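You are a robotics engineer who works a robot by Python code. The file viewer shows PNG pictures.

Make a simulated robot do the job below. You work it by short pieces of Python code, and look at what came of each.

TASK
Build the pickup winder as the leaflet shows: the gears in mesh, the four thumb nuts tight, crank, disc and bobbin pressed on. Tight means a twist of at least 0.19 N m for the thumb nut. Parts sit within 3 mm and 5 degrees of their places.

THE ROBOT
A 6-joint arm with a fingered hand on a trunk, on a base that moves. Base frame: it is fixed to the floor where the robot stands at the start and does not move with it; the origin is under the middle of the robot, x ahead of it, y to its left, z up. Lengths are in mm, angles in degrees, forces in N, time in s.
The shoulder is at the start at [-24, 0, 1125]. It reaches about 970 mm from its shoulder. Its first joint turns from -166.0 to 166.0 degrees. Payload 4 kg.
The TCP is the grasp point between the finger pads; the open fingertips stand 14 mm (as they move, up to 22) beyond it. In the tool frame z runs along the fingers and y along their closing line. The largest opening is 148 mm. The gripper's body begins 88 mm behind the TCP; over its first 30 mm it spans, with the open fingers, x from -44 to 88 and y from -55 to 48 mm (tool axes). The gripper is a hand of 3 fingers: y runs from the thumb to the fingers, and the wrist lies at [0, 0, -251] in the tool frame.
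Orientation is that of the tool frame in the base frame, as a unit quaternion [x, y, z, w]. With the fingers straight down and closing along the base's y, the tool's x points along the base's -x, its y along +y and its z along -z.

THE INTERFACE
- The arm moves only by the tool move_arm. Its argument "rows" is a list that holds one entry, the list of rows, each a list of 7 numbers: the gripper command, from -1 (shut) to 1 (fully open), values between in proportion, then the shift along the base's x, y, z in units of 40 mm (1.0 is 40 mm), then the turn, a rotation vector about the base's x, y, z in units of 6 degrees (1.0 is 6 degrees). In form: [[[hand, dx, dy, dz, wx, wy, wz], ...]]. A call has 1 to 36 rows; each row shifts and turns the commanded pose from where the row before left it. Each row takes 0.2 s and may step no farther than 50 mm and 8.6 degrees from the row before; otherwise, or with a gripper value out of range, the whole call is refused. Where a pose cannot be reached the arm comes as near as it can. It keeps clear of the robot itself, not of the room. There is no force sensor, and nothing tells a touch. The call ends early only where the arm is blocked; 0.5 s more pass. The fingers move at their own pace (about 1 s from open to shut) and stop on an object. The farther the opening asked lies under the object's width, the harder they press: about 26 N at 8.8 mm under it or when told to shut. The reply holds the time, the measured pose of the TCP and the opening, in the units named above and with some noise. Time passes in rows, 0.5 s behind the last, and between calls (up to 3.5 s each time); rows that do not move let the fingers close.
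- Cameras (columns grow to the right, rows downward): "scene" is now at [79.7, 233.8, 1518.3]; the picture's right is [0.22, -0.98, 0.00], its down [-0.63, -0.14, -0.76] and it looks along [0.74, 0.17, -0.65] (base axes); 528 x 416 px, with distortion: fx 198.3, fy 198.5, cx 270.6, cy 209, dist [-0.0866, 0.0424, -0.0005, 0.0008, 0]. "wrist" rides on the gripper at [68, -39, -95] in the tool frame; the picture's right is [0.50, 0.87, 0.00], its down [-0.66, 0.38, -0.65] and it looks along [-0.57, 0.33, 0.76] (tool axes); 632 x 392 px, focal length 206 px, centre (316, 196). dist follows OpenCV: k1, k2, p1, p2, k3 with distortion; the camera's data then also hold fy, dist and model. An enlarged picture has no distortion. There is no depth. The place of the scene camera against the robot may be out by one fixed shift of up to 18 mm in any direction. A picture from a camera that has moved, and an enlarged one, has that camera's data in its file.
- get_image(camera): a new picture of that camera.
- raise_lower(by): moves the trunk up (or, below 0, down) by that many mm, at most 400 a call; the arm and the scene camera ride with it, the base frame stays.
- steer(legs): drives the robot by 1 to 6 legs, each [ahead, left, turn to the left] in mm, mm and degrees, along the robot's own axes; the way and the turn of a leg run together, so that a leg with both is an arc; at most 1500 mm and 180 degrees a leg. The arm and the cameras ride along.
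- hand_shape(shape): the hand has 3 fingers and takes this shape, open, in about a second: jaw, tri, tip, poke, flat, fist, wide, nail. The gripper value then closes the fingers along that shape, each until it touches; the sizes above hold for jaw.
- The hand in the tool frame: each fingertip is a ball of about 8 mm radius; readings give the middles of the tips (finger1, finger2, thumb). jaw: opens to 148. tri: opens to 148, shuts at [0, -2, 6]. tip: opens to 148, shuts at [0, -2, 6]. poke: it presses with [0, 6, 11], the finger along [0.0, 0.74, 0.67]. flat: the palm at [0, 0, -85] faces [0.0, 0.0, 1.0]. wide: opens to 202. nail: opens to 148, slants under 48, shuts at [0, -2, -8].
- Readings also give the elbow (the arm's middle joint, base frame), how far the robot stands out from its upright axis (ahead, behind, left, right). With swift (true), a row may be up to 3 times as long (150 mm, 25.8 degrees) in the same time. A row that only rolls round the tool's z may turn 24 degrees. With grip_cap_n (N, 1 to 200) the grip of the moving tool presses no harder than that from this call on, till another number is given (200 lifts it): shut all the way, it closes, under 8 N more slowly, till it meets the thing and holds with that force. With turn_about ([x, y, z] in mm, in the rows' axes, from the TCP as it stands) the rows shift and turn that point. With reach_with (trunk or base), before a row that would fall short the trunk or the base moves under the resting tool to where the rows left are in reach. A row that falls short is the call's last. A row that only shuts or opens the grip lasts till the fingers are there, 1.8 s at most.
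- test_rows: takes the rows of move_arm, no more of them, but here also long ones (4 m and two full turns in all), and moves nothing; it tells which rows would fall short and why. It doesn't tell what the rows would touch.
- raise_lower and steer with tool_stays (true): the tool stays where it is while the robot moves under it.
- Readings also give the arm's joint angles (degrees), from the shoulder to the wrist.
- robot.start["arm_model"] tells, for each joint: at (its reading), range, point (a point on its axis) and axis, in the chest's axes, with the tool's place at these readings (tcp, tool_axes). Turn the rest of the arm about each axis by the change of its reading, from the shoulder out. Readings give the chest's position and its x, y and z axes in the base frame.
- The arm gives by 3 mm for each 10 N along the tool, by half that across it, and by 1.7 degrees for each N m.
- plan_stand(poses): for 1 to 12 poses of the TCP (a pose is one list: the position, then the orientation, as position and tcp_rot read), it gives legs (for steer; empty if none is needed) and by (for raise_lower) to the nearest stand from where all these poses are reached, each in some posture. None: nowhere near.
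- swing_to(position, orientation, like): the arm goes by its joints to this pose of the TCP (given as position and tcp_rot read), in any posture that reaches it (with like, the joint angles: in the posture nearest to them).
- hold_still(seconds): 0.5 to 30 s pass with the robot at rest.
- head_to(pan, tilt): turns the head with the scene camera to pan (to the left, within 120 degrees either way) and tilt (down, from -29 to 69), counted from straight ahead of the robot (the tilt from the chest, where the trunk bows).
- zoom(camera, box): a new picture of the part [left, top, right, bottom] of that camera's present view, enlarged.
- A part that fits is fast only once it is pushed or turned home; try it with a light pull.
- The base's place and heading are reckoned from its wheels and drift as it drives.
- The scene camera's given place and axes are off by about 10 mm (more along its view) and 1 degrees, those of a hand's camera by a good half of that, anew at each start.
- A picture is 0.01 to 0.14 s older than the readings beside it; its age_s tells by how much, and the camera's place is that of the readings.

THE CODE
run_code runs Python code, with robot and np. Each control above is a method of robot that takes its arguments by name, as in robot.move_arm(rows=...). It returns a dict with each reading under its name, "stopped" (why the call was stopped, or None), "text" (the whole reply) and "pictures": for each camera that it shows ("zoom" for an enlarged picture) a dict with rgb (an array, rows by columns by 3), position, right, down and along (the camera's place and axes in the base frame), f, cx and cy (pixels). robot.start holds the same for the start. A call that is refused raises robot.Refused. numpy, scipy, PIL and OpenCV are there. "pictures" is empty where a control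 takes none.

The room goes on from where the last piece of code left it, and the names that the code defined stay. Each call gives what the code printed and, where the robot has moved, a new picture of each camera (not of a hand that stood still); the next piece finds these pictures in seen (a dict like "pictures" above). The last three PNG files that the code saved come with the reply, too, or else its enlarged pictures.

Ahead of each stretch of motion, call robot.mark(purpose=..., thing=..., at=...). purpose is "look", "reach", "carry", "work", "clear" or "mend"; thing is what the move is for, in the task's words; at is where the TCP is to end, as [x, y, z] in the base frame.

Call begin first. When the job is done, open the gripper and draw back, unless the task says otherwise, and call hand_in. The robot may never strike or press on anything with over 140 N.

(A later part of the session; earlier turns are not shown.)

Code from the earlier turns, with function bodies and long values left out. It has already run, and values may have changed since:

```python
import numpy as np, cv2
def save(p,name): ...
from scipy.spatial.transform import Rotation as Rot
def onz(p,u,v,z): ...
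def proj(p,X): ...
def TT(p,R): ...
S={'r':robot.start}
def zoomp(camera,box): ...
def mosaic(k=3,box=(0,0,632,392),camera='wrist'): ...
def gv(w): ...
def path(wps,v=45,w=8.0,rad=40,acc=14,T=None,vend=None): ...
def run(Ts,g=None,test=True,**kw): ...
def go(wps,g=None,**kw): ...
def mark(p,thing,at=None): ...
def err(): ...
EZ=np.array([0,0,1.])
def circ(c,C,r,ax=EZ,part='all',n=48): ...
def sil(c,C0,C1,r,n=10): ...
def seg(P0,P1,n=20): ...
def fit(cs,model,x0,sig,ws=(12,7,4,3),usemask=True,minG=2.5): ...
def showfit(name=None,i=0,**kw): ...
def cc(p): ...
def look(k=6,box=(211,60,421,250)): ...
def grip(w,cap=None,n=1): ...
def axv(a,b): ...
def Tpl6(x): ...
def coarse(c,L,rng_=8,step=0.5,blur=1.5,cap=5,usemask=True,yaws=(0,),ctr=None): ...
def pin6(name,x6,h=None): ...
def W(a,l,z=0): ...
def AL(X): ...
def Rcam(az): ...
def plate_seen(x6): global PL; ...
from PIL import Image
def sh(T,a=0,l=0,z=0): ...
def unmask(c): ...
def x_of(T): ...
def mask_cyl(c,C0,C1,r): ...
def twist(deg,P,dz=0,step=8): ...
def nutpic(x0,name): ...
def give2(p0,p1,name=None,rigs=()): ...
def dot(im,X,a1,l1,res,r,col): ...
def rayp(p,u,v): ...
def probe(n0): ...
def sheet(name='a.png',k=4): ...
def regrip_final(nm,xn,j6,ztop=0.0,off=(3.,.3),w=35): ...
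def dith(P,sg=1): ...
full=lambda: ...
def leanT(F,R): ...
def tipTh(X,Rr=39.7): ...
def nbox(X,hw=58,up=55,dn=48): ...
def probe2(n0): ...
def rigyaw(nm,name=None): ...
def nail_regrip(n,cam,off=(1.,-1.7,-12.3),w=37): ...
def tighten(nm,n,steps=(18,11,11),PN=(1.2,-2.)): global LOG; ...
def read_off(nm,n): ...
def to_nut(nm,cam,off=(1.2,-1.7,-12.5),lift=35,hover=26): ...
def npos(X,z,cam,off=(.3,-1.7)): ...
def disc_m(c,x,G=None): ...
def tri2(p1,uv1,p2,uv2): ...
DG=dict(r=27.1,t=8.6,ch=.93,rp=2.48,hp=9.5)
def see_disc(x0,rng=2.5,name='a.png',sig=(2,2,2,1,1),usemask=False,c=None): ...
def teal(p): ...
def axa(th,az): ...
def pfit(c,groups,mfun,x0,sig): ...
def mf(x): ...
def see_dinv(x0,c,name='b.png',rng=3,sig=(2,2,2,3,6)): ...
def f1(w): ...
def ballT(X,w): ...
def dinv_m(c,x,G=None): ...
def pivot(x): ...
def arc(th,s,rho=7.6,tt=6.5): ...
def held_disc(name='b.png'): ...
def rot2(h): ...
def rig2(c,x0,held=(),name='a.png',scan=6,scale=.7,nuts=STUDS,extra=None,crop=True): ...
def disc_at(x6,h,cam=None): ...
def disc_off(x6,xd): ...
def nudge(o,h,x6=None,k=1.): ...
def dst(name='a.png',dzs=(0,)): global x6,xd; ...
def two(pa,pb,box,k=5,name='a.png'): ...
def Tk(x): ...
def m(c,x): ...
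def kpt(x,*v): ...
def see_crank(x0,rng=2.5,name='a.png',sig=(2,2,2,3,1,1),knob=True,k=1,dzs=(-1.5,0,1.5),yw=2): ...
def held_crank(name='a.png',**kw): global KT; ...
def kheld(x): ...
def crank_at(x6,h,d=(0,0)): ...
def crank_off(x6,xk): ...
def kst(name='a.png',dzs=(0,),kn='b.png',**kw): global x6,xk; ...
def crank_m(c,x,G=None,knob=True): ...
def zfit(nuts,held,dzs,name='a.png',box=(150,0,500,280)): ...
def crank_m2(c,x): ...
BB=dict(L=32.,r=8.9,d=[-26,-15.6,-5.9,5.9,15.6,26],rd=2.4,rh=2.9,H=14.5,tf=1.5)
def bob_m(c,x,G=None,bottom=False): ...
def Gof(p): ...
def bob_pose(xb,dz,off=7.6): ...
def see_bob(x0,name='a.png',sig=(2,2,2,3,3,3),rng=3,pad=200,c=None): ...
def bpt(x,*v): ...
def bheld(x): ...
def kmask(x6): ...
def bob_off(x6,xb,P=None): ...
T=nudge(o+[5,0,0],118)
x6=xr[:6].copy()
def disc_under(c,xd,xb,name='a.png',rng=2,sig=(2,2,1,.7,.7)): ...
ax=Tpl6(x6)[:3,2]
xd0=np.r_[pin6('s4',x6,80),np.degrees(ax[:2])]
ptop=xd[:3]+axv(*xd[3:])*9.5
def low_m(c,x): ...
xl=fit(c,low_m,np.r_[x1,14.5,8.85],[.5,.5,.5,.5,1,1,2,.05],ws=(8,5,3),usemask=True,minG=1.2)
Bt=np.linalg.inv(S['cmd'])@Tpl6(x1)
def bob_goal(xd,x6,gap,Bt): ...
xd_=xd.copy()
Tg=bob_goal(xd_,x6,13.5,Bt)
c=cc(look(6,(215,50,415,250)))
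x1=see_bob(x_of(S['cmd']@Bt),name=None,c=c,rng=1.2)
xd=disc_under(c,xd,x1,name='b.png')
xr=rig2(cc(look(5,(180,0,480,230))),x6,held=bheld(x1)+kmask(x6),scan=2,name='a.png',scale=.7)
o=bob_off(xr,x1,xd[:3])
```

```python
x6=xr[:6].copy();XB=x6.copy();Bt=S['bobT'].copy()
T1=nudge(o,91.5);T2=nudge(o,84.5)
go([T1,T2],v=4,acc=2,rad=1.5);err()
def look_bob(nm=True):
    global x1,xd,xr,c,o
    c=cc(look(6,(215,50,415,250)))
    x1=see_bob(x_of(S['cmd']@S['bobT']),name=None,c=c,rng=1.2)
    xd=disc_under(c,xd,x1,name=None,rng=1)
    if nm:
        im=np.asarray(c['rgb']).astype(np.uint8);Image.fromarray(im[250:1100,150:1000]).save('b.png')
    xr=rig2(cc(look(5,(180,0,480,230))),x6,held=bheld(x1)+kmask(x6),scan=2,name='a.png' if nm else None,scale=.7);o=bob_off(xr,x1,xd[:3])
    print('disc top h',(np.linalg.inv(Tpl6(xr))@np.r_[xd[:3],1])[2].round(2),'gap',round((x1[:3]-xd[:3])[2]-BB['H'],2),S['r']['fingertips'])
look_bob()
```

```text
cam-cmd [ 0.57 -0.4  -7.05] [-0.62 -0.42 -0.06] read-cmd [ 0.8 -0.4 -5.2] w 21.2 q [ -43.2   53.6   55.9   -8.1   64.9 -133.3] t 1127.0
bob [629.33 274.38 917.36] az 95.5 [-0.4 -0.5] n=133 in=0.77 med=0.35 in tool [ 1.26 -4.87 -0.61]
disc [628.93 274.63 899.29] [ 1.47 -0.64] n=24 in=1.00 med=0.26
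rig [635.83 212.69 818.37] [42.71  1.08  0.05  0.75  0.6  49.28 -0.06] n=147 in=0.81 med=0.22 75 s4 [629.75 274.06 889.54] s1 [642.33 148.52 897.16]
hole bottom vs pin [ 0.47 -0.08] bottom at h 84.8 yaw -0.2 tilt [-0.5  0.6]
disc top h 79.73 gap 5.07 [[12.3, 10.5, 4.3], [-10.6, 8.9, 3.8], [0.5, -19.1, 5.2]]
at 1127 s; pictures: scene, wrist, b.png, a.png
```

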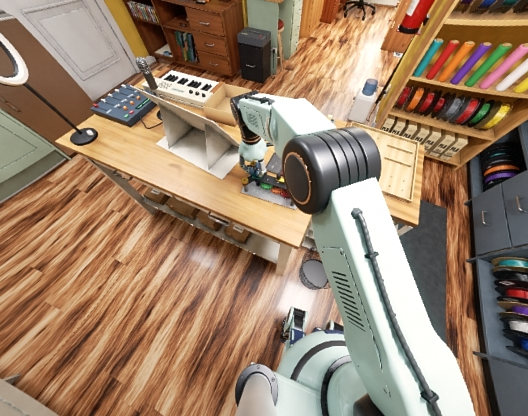

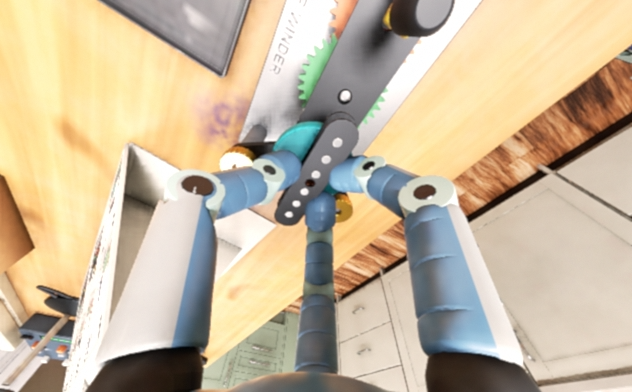

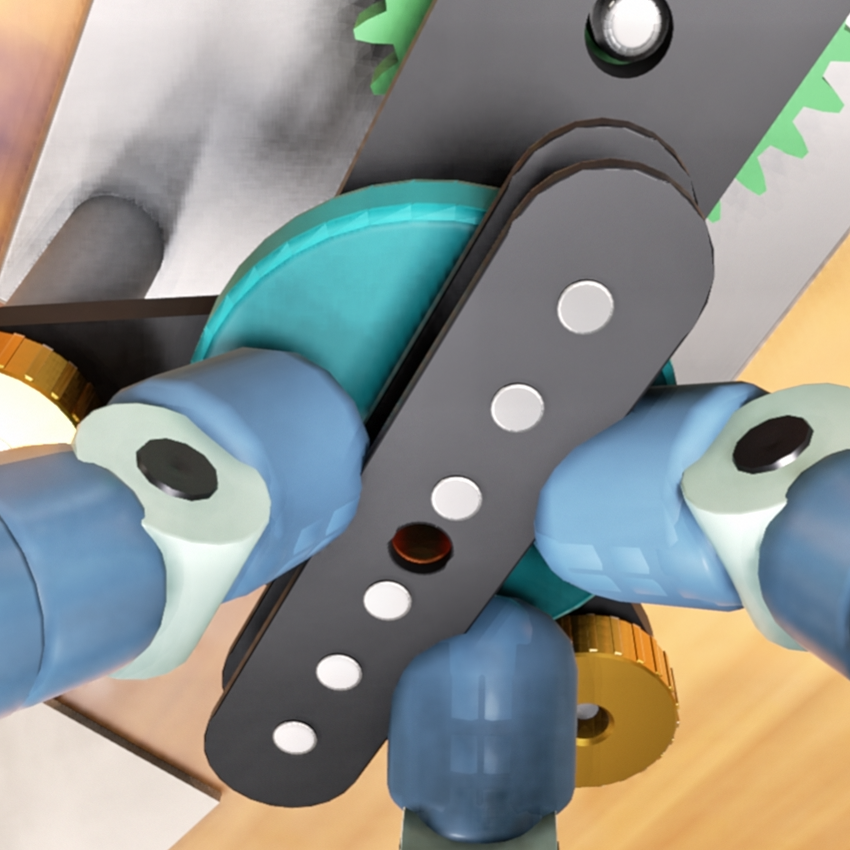

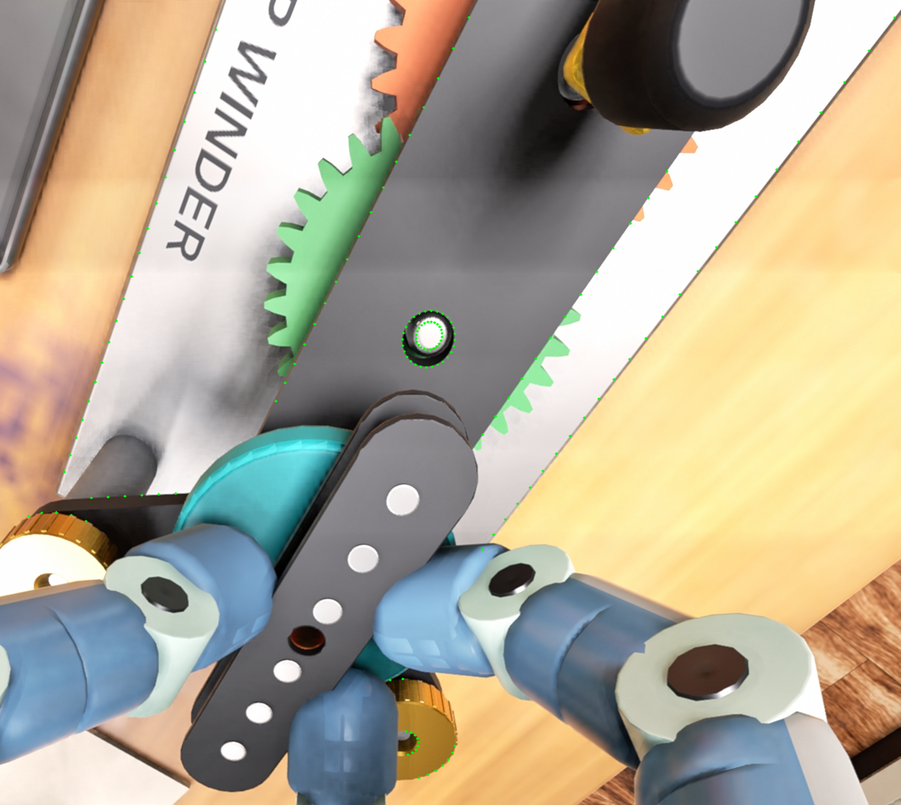

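```python
x6=xr[:6].copy();XB=x6.copy()
mark('work','bobbin',S['cmd'][:3,3]-EZ*6)
T2=nudge(o,o[2]-6.,k=.6)
go([T2],v=3,acc=2);err()
look_bob()
```

```text
cam-cmd [ 0.45 -0.47 -5.02] [-0.59 -0.4  -0.06] read-cmd [ 0.7 -0.5 -4.9] w 20.9 q [ -43.2   54.    55.9   -8.2   64.4 -133.3] t 1127.7
bob [629.   274.44 911.71] az 95.7 [-0.9 -0.3] n=129 in=0.78 med=0.34 in tool [ 1.34 -4.84 -0.96]
disc [628.71 274.69 897.58] [ 1.37 -0.63] n=24 in=0.96 med=0.40
rig [635.33 212.47 816.58] [42.72  1.05  0.11  0.79  0.61 49.28 -0.07] n=147 in=0.82 med=0.22 76 s4 [629.31 273.89 887.72] s1 [641.93 148.36 895.42]
hole bottom vs pin [ 0.47 -0.19] bottom at h 80.98 yaw -0.1 tilt [-1.   0.7]
disc top h 79.84 gap 1.13 [[12.3, 9.0, 5.3], [-10.6, 8.9, 3.8], [0.5, -19.1, 5.2]]
at 1128 s; pictures: scene, wrist, b.png, a.png
```

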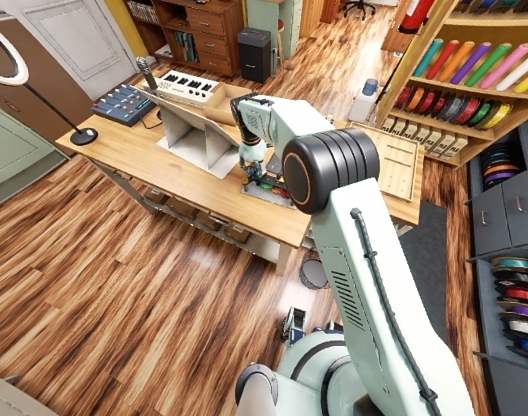

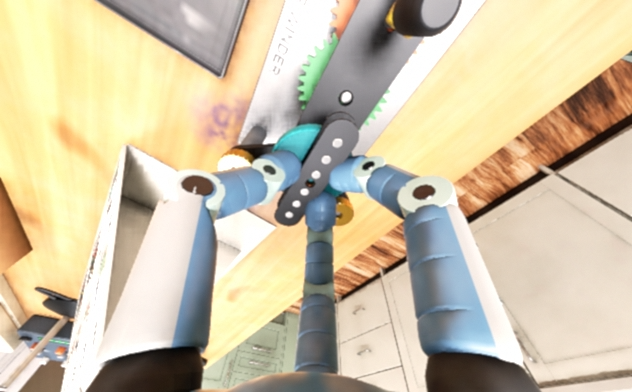

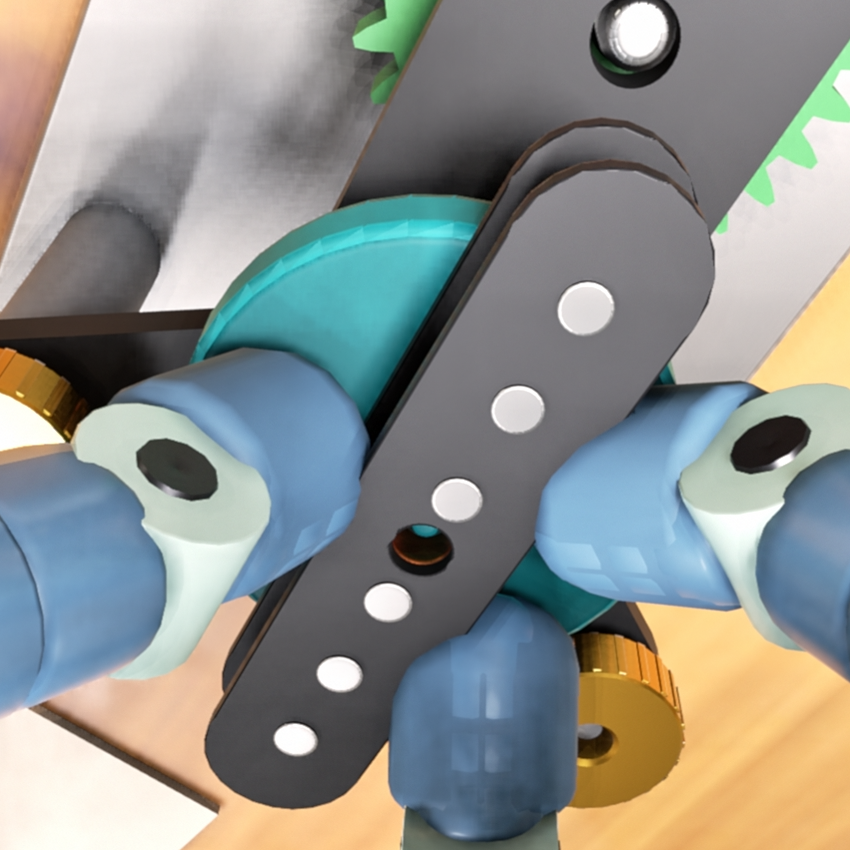

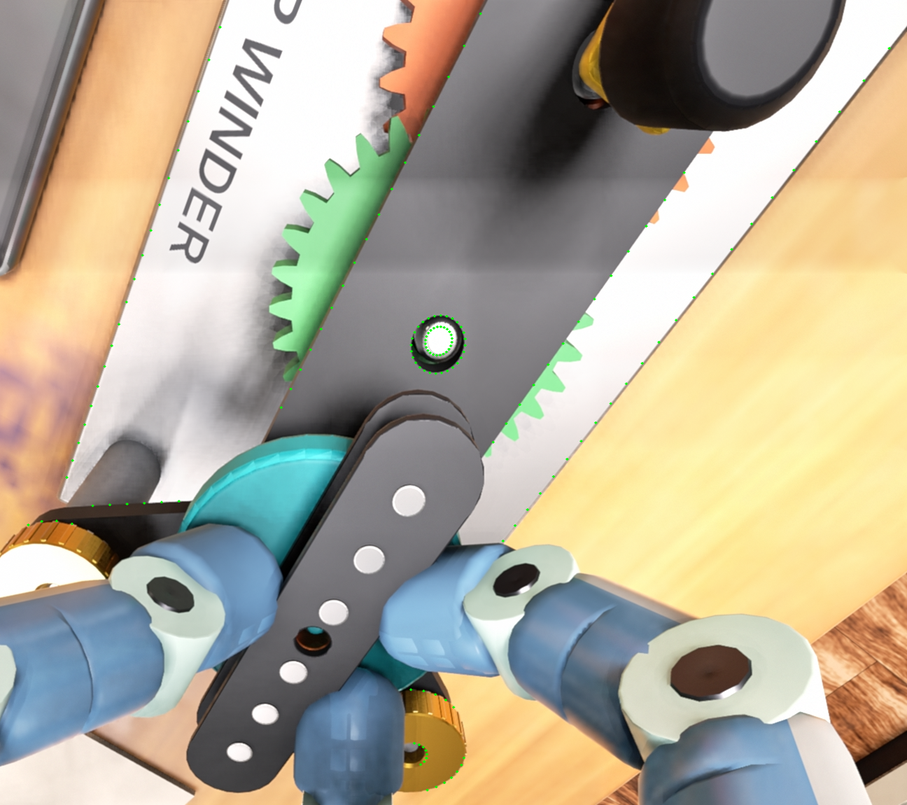

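```python
Tseat=S['cmd'].copy();Tseat[2,3]+=1.8
grip(None,20)
T=S['cmd'].copy();run([sh(T,z=-1.5),sh(T,z=-3),sh(T,z=-4.5),sh(T,z=-4.5)]);err()
xd[2]-=4;x6[2]=XB[2]-5.8
look_bob();print('push N',(XB[2]-xr[2])/.3)
```

```text
w 20.5 [[6.5, 10.0, 2.4], [-6.3, 9.4, 1.3], [-0.1, -17.6, 5.6]] t 1128.4
cam-cmd [ 0.13 -0.09 -1.8 ] [-0.27 -0.74 -0.1 ] read-cmd [ 0.1  0.4 -0.9] w 19.9 q [ -43.3   53.9   56.4   -8.5   63.7 -133. ] t 1129.4
bob [629.48 274.39 908.14] az 96.3 [0.3 0.1] n=135 in=0.79 med=0.38 in tool [ 1.45 -5.33 -1.88]
disc [628.89 274.9  893.61] [ 1.82 -0.01] n=24 in=0.96 med=0.35
rig [634.45 212.55 813.26] [42.68  0.92  0.2   0.33  0.18 49.24 -0.07] n=131 in=0.78 med=0.20 58 s4 [628.55 274.15 884.26] s1 [641.1  148.63 892.24]
hole bottom vs pin [ 0.47 -0.57] bottom at h 80.88 yaw 0.6 tilt [0.1 1. ]
disc top h 79.35 gap 1.53 [[7.2, 8.7, 2.0], [-6.3, 9.4, 1.3], [-0.5, -18.5, 5.9]]
push N 17.023542071654752
at 1129 s; pictures: scene, wrist, b.png, a.png
```

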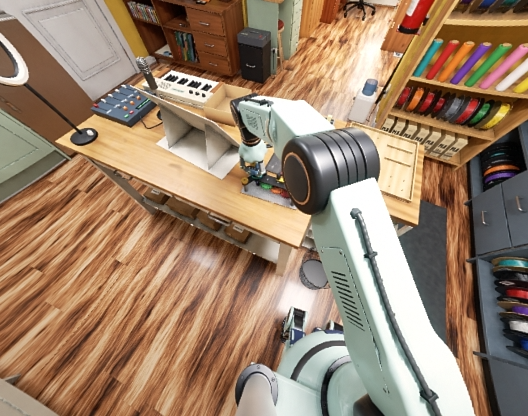

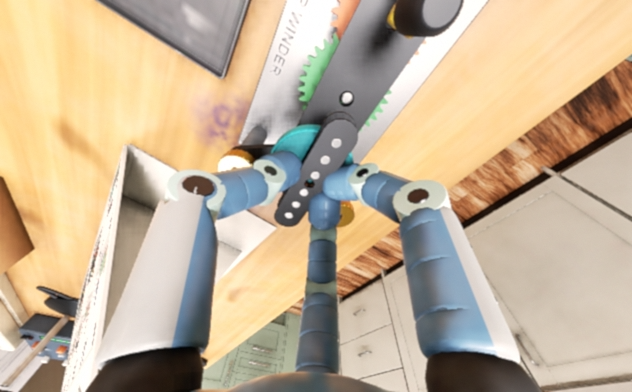

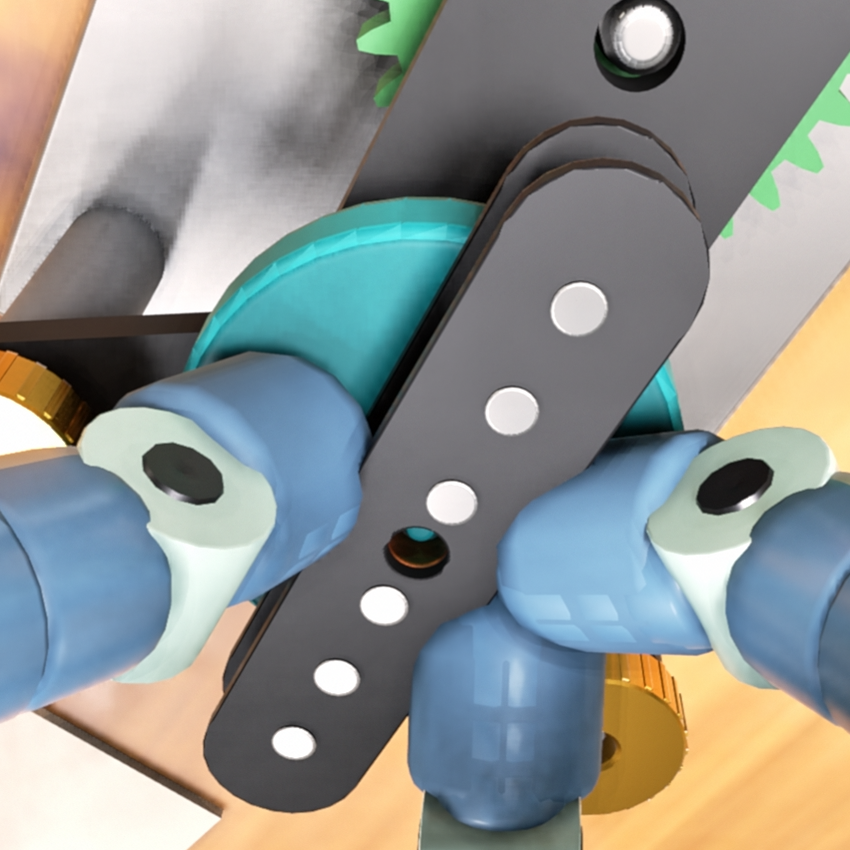

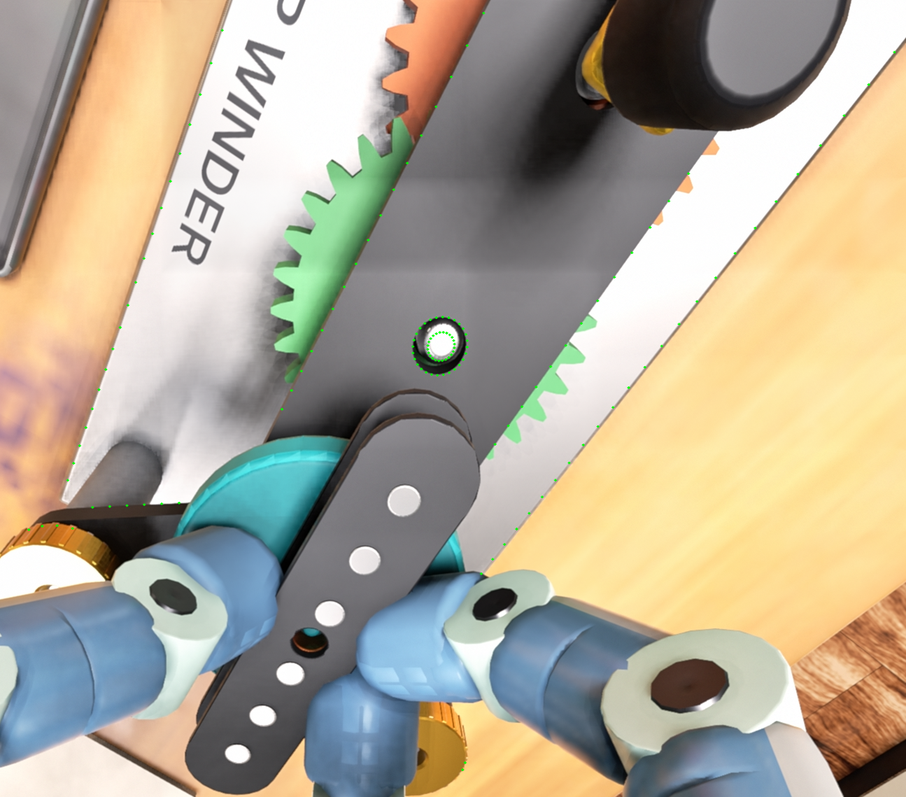

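```python
zb=[238,145,272,195]
pa=zoomp('scene',zb)
T=Tseat;Tc=S['cmd'].copy()
go([sh(T,z=1.8)],v=3,acc=2);err()
xd[2]=899.3+1;x6[2]=XB[2]
look_bob()
pb=zoomp('scene',zb)
Image.fromarray(np.hstack([np.asarray(p['rgb']).astype(np.uint8) for p in(pa,pb)])).resize((1600,int(1600*pa['rgb'].shape[0]/pa['rgb'].shape[1]/2)),Image.LANCZOS).save('c.png')
```

```text
cam-cmd [ 1.54  0.07 -7.24] [-0.62 -0.49 -0.15] read-cmd [ 1.8 -1.1 -6.2] w 19.6 q [ -43.2   53.8   55.9   -8.2   64.5 -133.2] t 1130.4
bob [629.86 274.45 915.97] az 96.1 [0.3 0.2] n=134 in=0.78 med=0.40 in tool [ 1.42 -5.71 -1.6 ]
disc [629.28 274.94 901.44] [1.86 0.42] n=23 in=0.96 med=0.24
rig [635.15 212.46 818.87] [42.7   1.16  0.19  0.74  0.63 49.3  -0.06] n=132 in=0.81 med=0.19 59 s4 [629.26 273.75 890.13] s1 [641.84 148.2  897.58]
hole bottom vs pin [ 0.46 -0.57] bottom at h 82.82 yaw 0.4 tilt [0.1 1.4]
disc top h 81.28 gap 1.53 [[7.0, 8.1, 1.4], [-6.3, 9.4, 1.3], [-0.5, -18.5, 5.9]]
at 1130 s; pictures: scene, wrist, b.png, a.png, c.png
```

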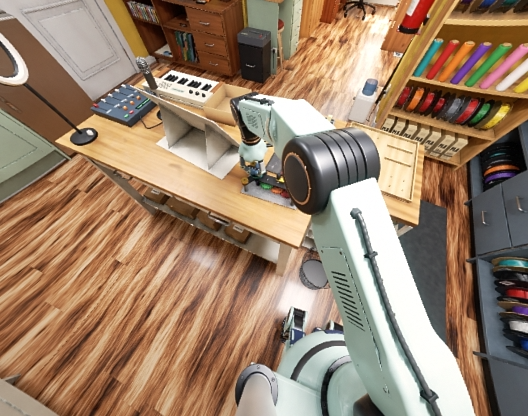

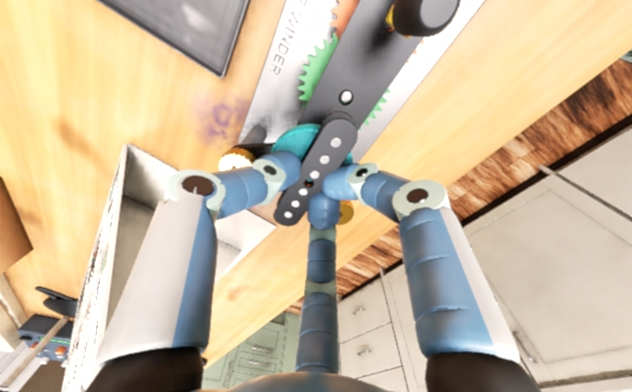

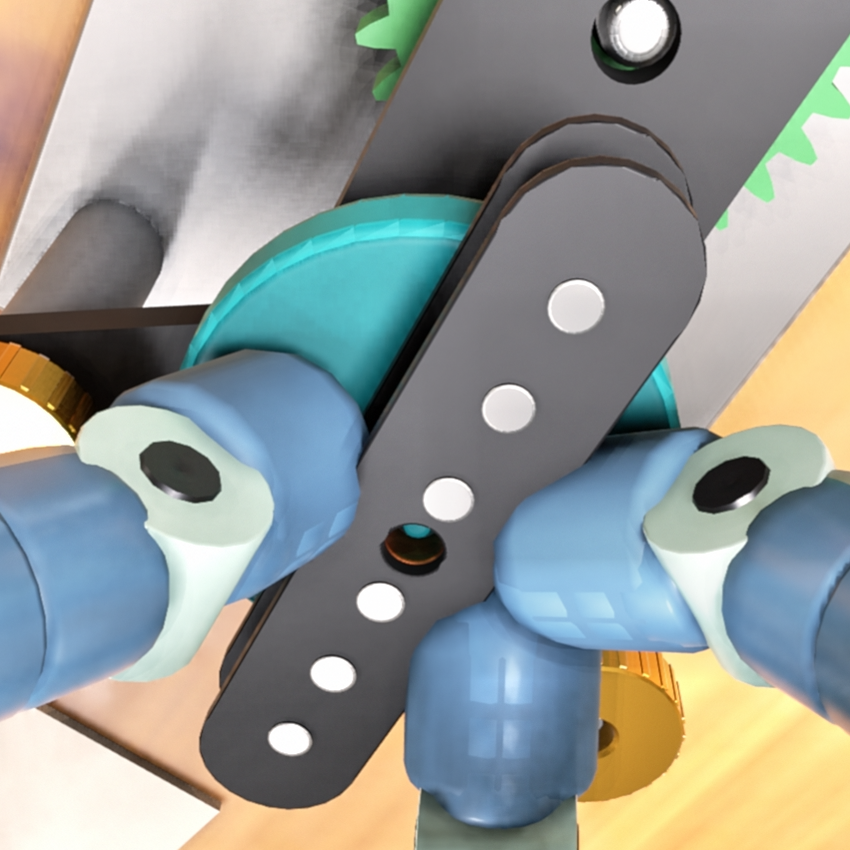

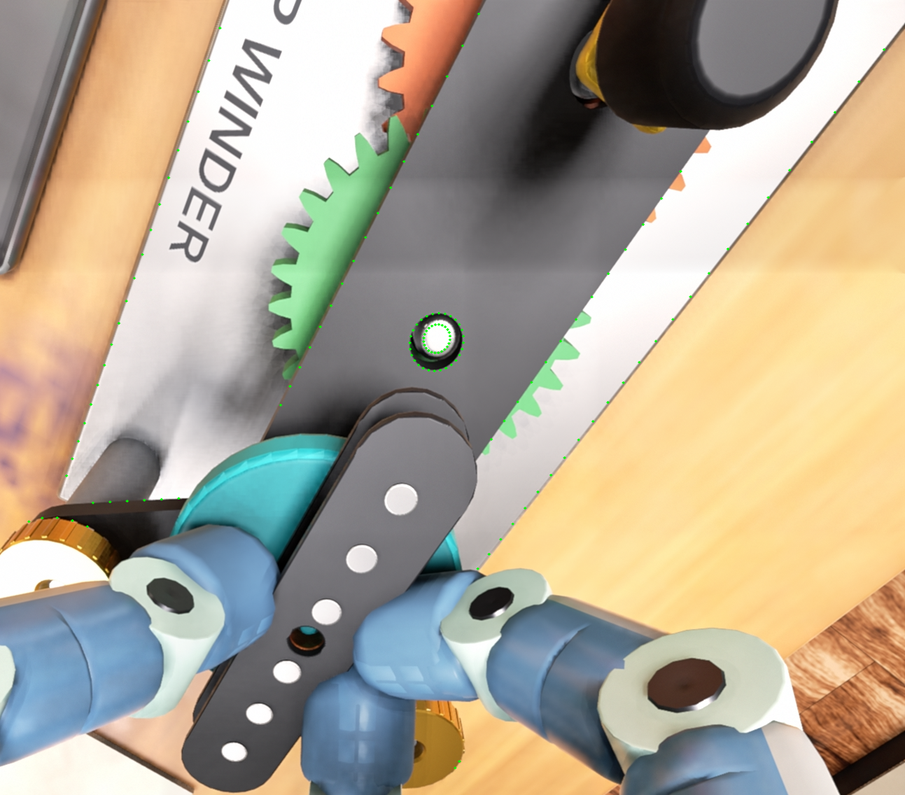

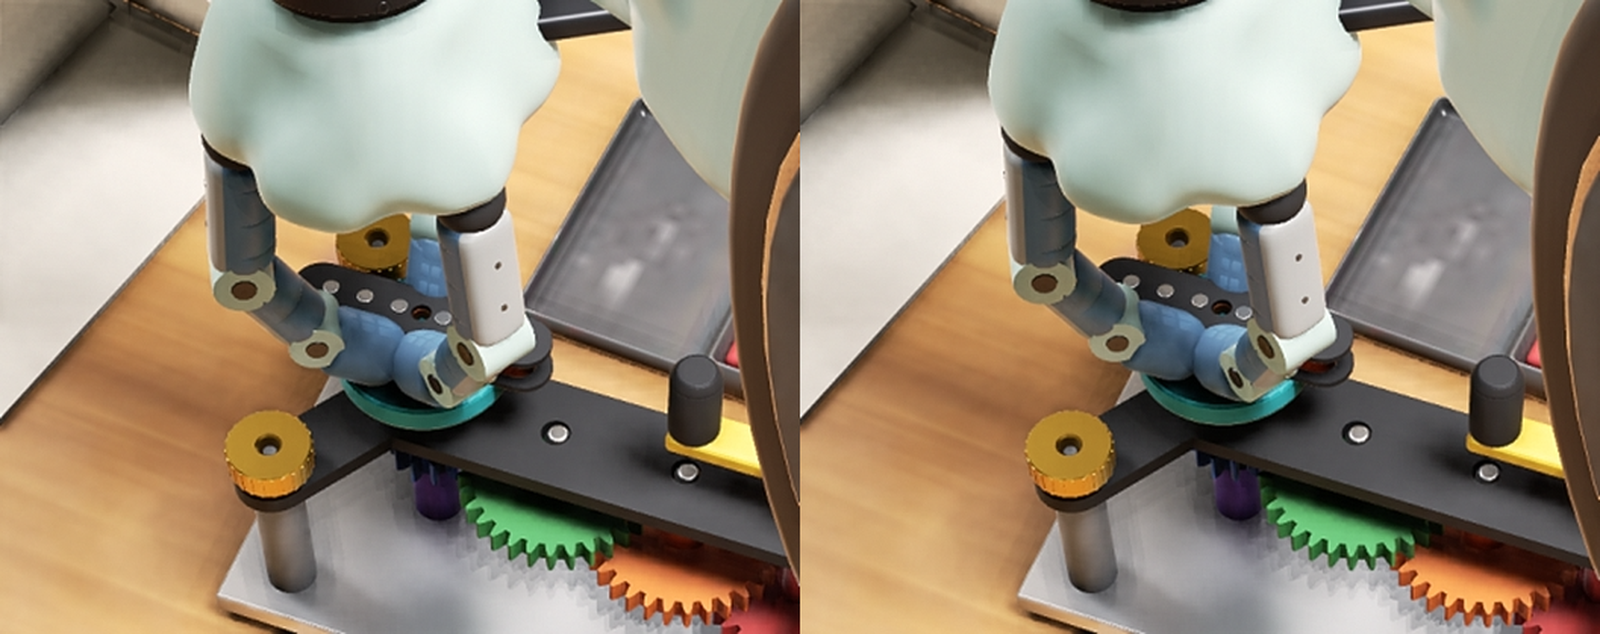

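```python
T=Tseat.copy()
go([sh(T,z=-1.2)],v=3,acc=2)
grip(34,20)
Tup=sh(T,z=20)
mark('reach','bobbin',Tup[:3,3])
go([Tup],v=10,acc=4);err()
x1[2]-=2.2;xd[2]-=2;x6[2]=XB[2]
c=cc(look(6,(215,30,415,230)))
x1=see_bob(x1,name='b.png',c=c,rng=2,pad=120)
xd=disc_under(c,xd,x1,name=None,rng=1.5)
xr=rig2(cc(look(5,(180,0,480,230))),x6,held=bheld(x1)+kmask(x6),scan=2,name='a.png',scale=.7);o=bob_off(xr,x1,xd[:3])
print('disc top h',(np.linalg.inv(Tpl6(xr))@np.r_[xd[:3],1])[2].round(2),'gap',round((x1[:3]-xd[:3])[2]-BB['H'],2),S['r']['fingertips'])
```

```text
w 39.7 [[19.8, 12.1, 4.2], [-20.2, 12.4, 4.2], [0.2, -29.1, 4.8]] t 1132.5
cam-cmd [ 0.52 -1.74 -7.46] [-0.62 -0.35  0.03] read-cmd [-1.2 -1.2 -5.8] w 33.7 q [ -43.4   52.5   55.5   -8.    66.3 -133.4] t 1133.7
bob [629.48 274.06 914.35] az 95.6 [-0.7 -0.7] n=152 in=0.82 med=0.31 in tool [ 1.54 -4.8  18.2 ]
disc [629.31 274.8  899.65] [ 1.63 -0.01] n=32 in=0.91 med=0.23
rig [636.14 212.65 819.27] [42.72  1.07  0.03  0.87  0.48 49.4  -0.16] n=169 in=0.87 med=0.30 96 s4 [630.01 274.03 890.44] s1 [642.62 148.5  898.08]
hole bottom vs pin [ 0.24 -0.57] bottom at h 80.91 yaw -0.2 tilt [-0.7  0.4]
disc top h 79.2 gap 1.7 [[21.1, 13.5, 6.0], [-21.0, 11.5, 6.3], [-0.3, -25.9, 5.8]]
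at 1134 s; pictures: scene, wrist, b.png, a.png
```

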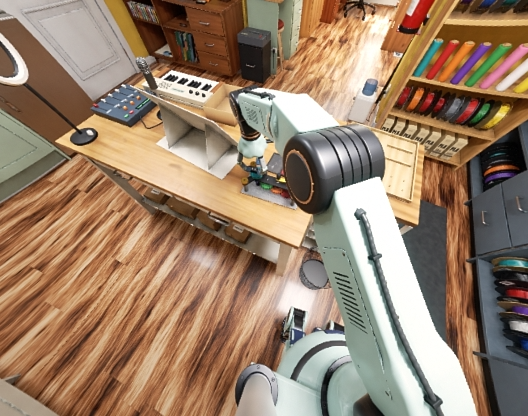

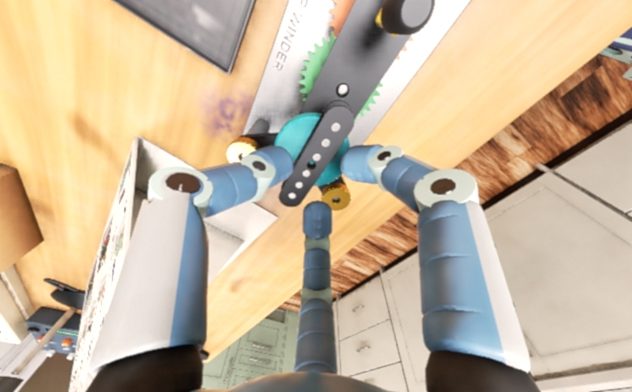

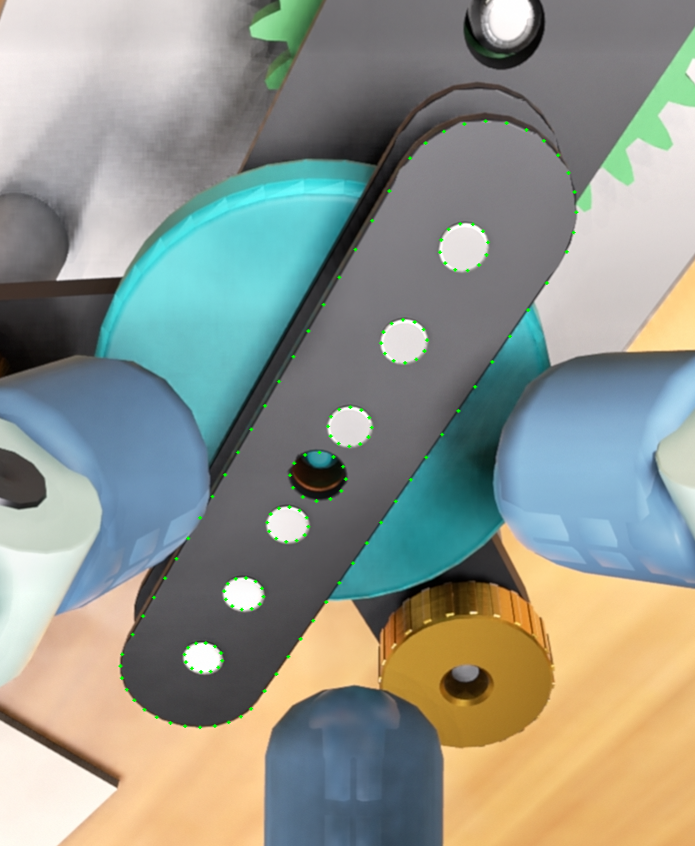

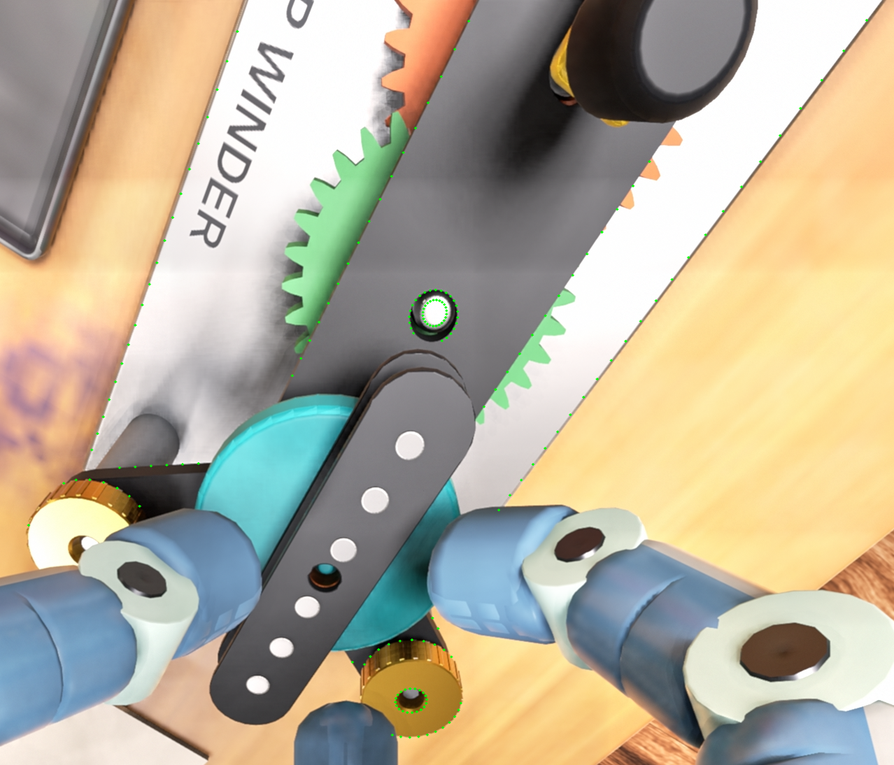

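```python
x6=xr[:6].copy();XB=x6.copy();xb_free=x1.copy();xd_free=xd.copy()
R=S['cmd'][:3,:3].copy()
Tp=lambda dz:TT(x1[:3]+R[:,1]*1.0+EZ*(13.1+dz),R)
mark('work','bobbin',Tp(-9.5)[:3,3])
Ts=path([Tp(4.5)],v=2,acc=2);n=len(Ts);g0=S['g']
run(Ts+[Tp(4.5)],[g0+(gv(2)-g0)*min(1,(i+1)/n) for i in range(n+1)],grip_cap_n=20)
print(S['r']['fingertips'],S['r']['width'])
go([Tp(-5)],v=3,acc=2);err();print(S['r']['fingertips'],S['r']['width'])
xx=XB.copy();xx[2]-=4
xr=rig2(cc(look(5,(180,0,480,230))),xx,held=bheld(x1)+kmask(x6),scan=2,name='a.png',scale=.7);print('push N',(XB[2]-xr[2])/.3)
save(zoomp('scene',zb),'b.png')
```

```text
[[7.2, 4.4, 7.1], [-8.8, 4.7, 6.2], [0.4, -8.2, 7.1]] 0.0
cam-cmd [-0.39 -0.62 -2.07] [-0.44 -0.32 -0.12] read-cmd [-0.8 -1.7 -2.1] w 0.0 q [ -43.    53.3   55.    -8.    66.  -133.7] t 1136.0
[[5.0, 3.4, 5.3], [-6.1, 3.9, 5.8], [0.1, -5.3, 5.8]] 0.0
rig [636.49 212.69 814.97] [42.72  1.02  0.1   0.79  0.66 49.01 -0.08] n=159 in=0.83 med=0.31 85 s4 [630.45 274.14 886.07] s1 [643.06 148.61 893.84]
push N 14.347393797248364
at 1136 s; pictures: scene, wrist, a.png, b.png
```

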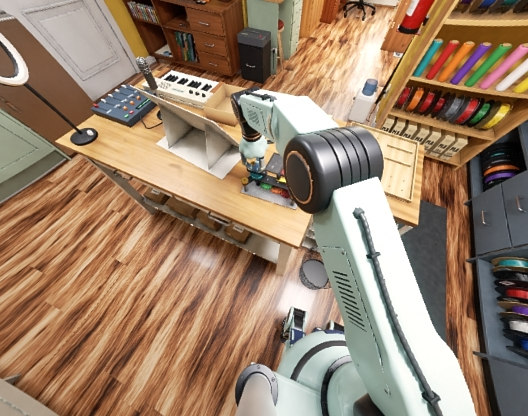

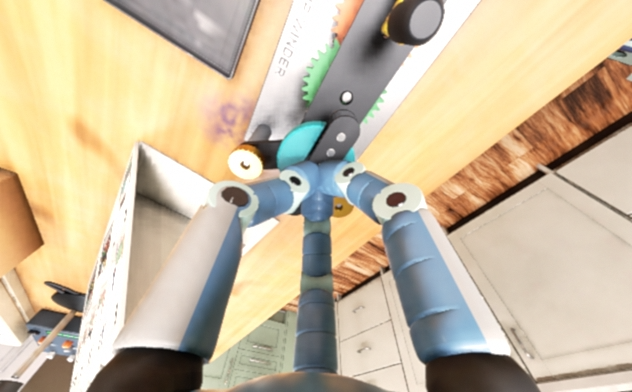

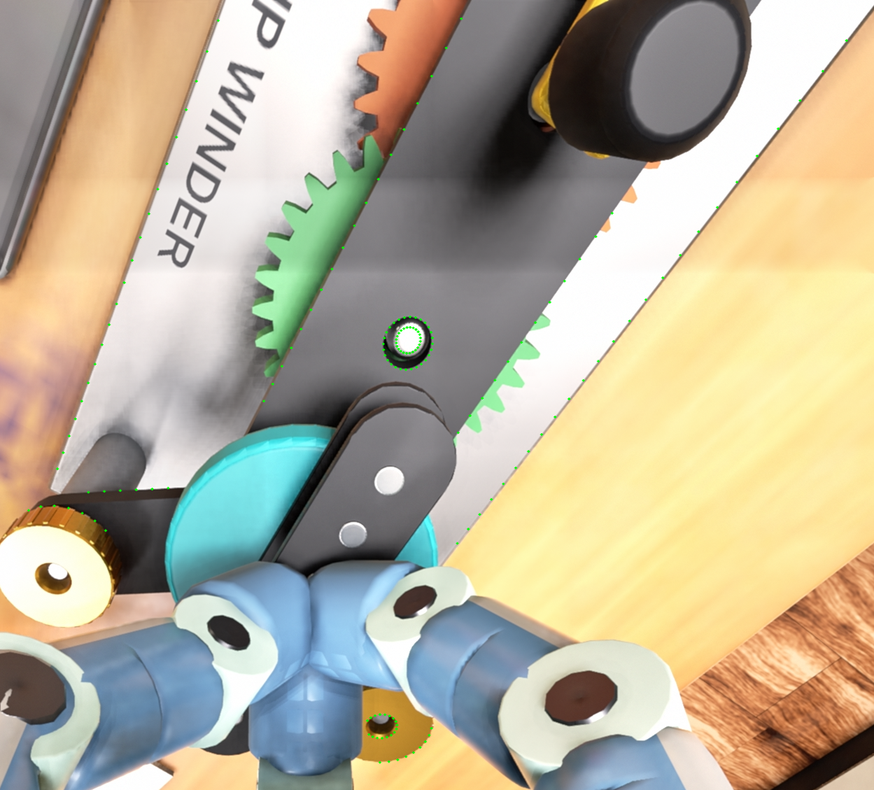

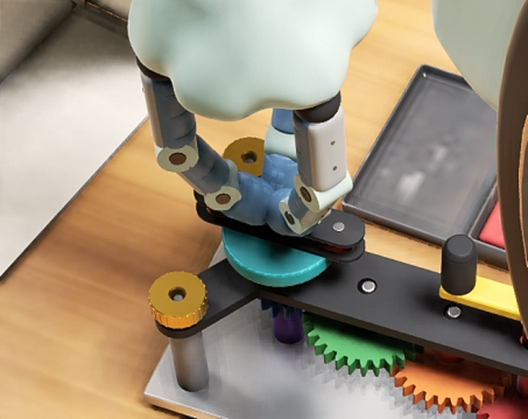

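```python
go([Tp(-11.5)],v=3,acc=2);err();print(S['r']['fingertips'],S['r']['width'])
xx=XB.copy();xx[2]-=9.8
xr=rig2(cc(look(5,(180,0,480,230))),xx,held=bheld(x1-np.array([0,0,9.8,0,0,0]))+kmask(xx),scan=2,name='a.png',scale=.7);print('push N',(XB[2]-xr[2])/.3)
save(zoomp('scene',zb),'b.png')
```

```text
cam-cmd [-0.69  0.01  3.36] [-0.22 -0.37 -0.17] read-cmd [-0.7 -1.4  3.9] w 0.0 q [ -43.    53.4   54.9   -8.    65.8 -133.8] t 1136.8
[[5.0, 3.4, 5.3], [-6.1, 3.9, 5.8], [0.1, -5.3, 5.8]] 0.0
rig [636.09 212.25 809.1 ] [42.73  0.81  0.24  0.74  0.67 49.   -0.09] n=170 in=0.79 med=0.32 88 s4 [630.18 273.97 879.99] s1 [642.84 148.48 888.2 ]
push N 33.90180329800804
at 1137 s; pictures: scene, wrist, a.png, b.png
```

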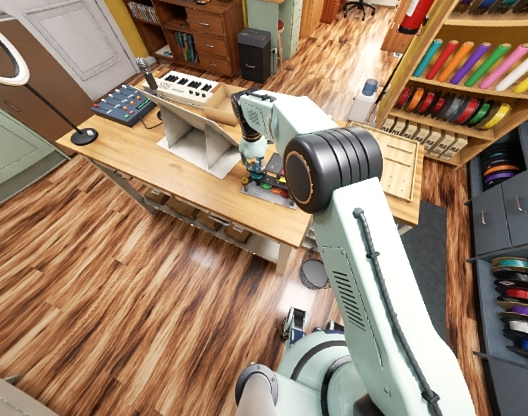

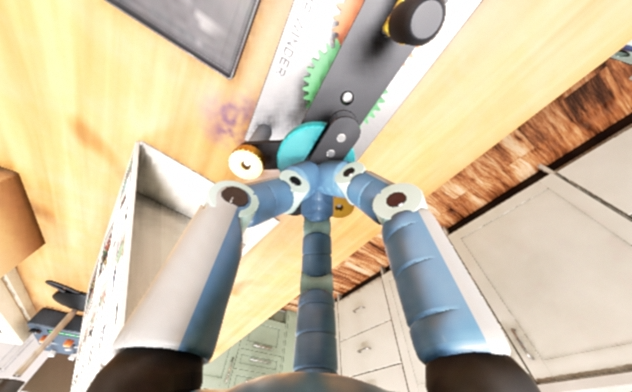

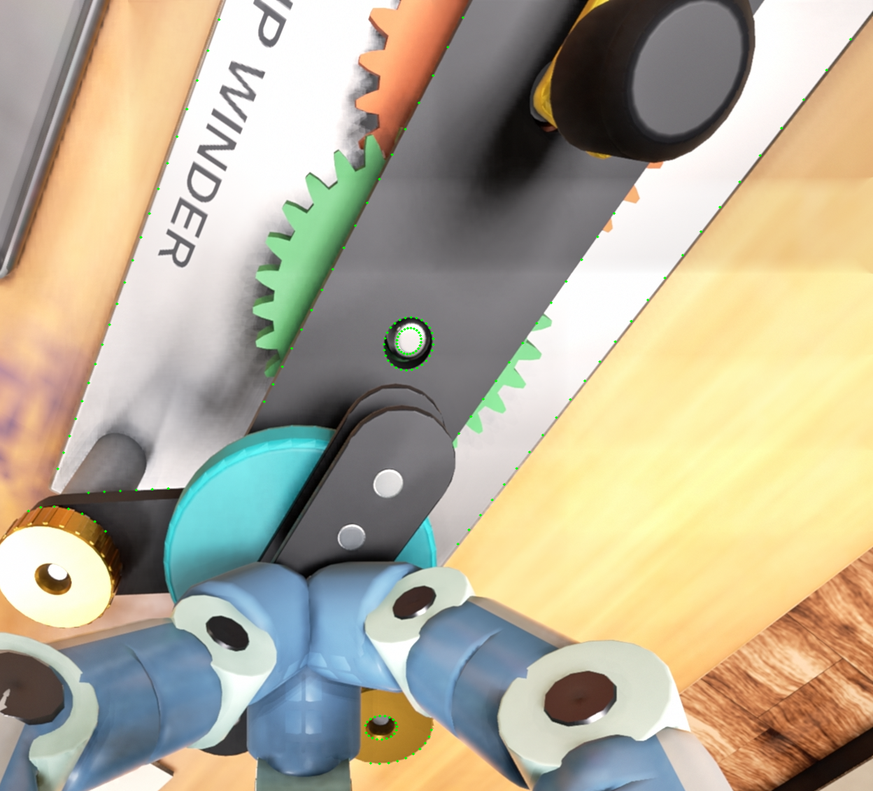

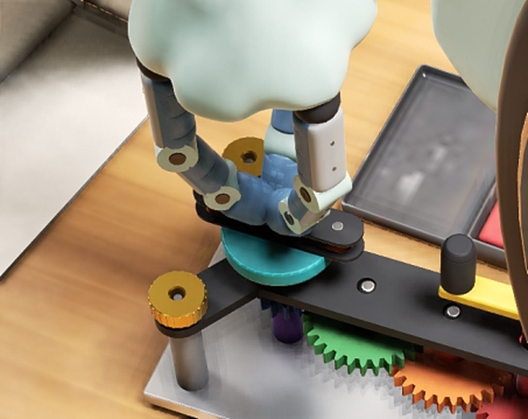

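```python
T=S['cmd'].copy();R=Rcam(-55)
Tend=TT(W(565,130,1050),R)
mark('clear','bobbin',Tend[:3,3])
Ts=path([sh(T,z=14),sh(T,z=70),Tend],v=35,acc=5,rad=45)
zs=np.array([t[2,3] for t in Ts])-T[2,3];gs=[float(S['g']+(1-S['g'])*np.clip((z-25)/95,0,1)) for z in zs];gs[-1]=1.
print(len(Ts),zs.round(0),np.round(gs,2))
run(Ts,gs);err()
c=cc(look(5,(150,0,450,260)));cF=c;save(c,'a.png')
save(mosaic(6,(228,150,316,219),'scene'),'b.png')
```

```text
13 [  5.  15.  30.  49.  71.  85.  97. 107. 116. 123. 129. 132. 134.] [-0.97 -0.97 -0.87 -0.46 -0.02  0.27  0.52  0.74  0.92  1.    1.    1.    1.  ]
cam-cmd [-1.31  0.33 -6.61] [-0.66 -0.49  0.28] read-cmd [-0.6 -1.8 -4.9] w 146.5 q [ -38.3   21.5   91.5   -6.3   61.3 -138.7] t 1139.8
at 1140 s; pictures: scene, wrist, a.png, b.png
```

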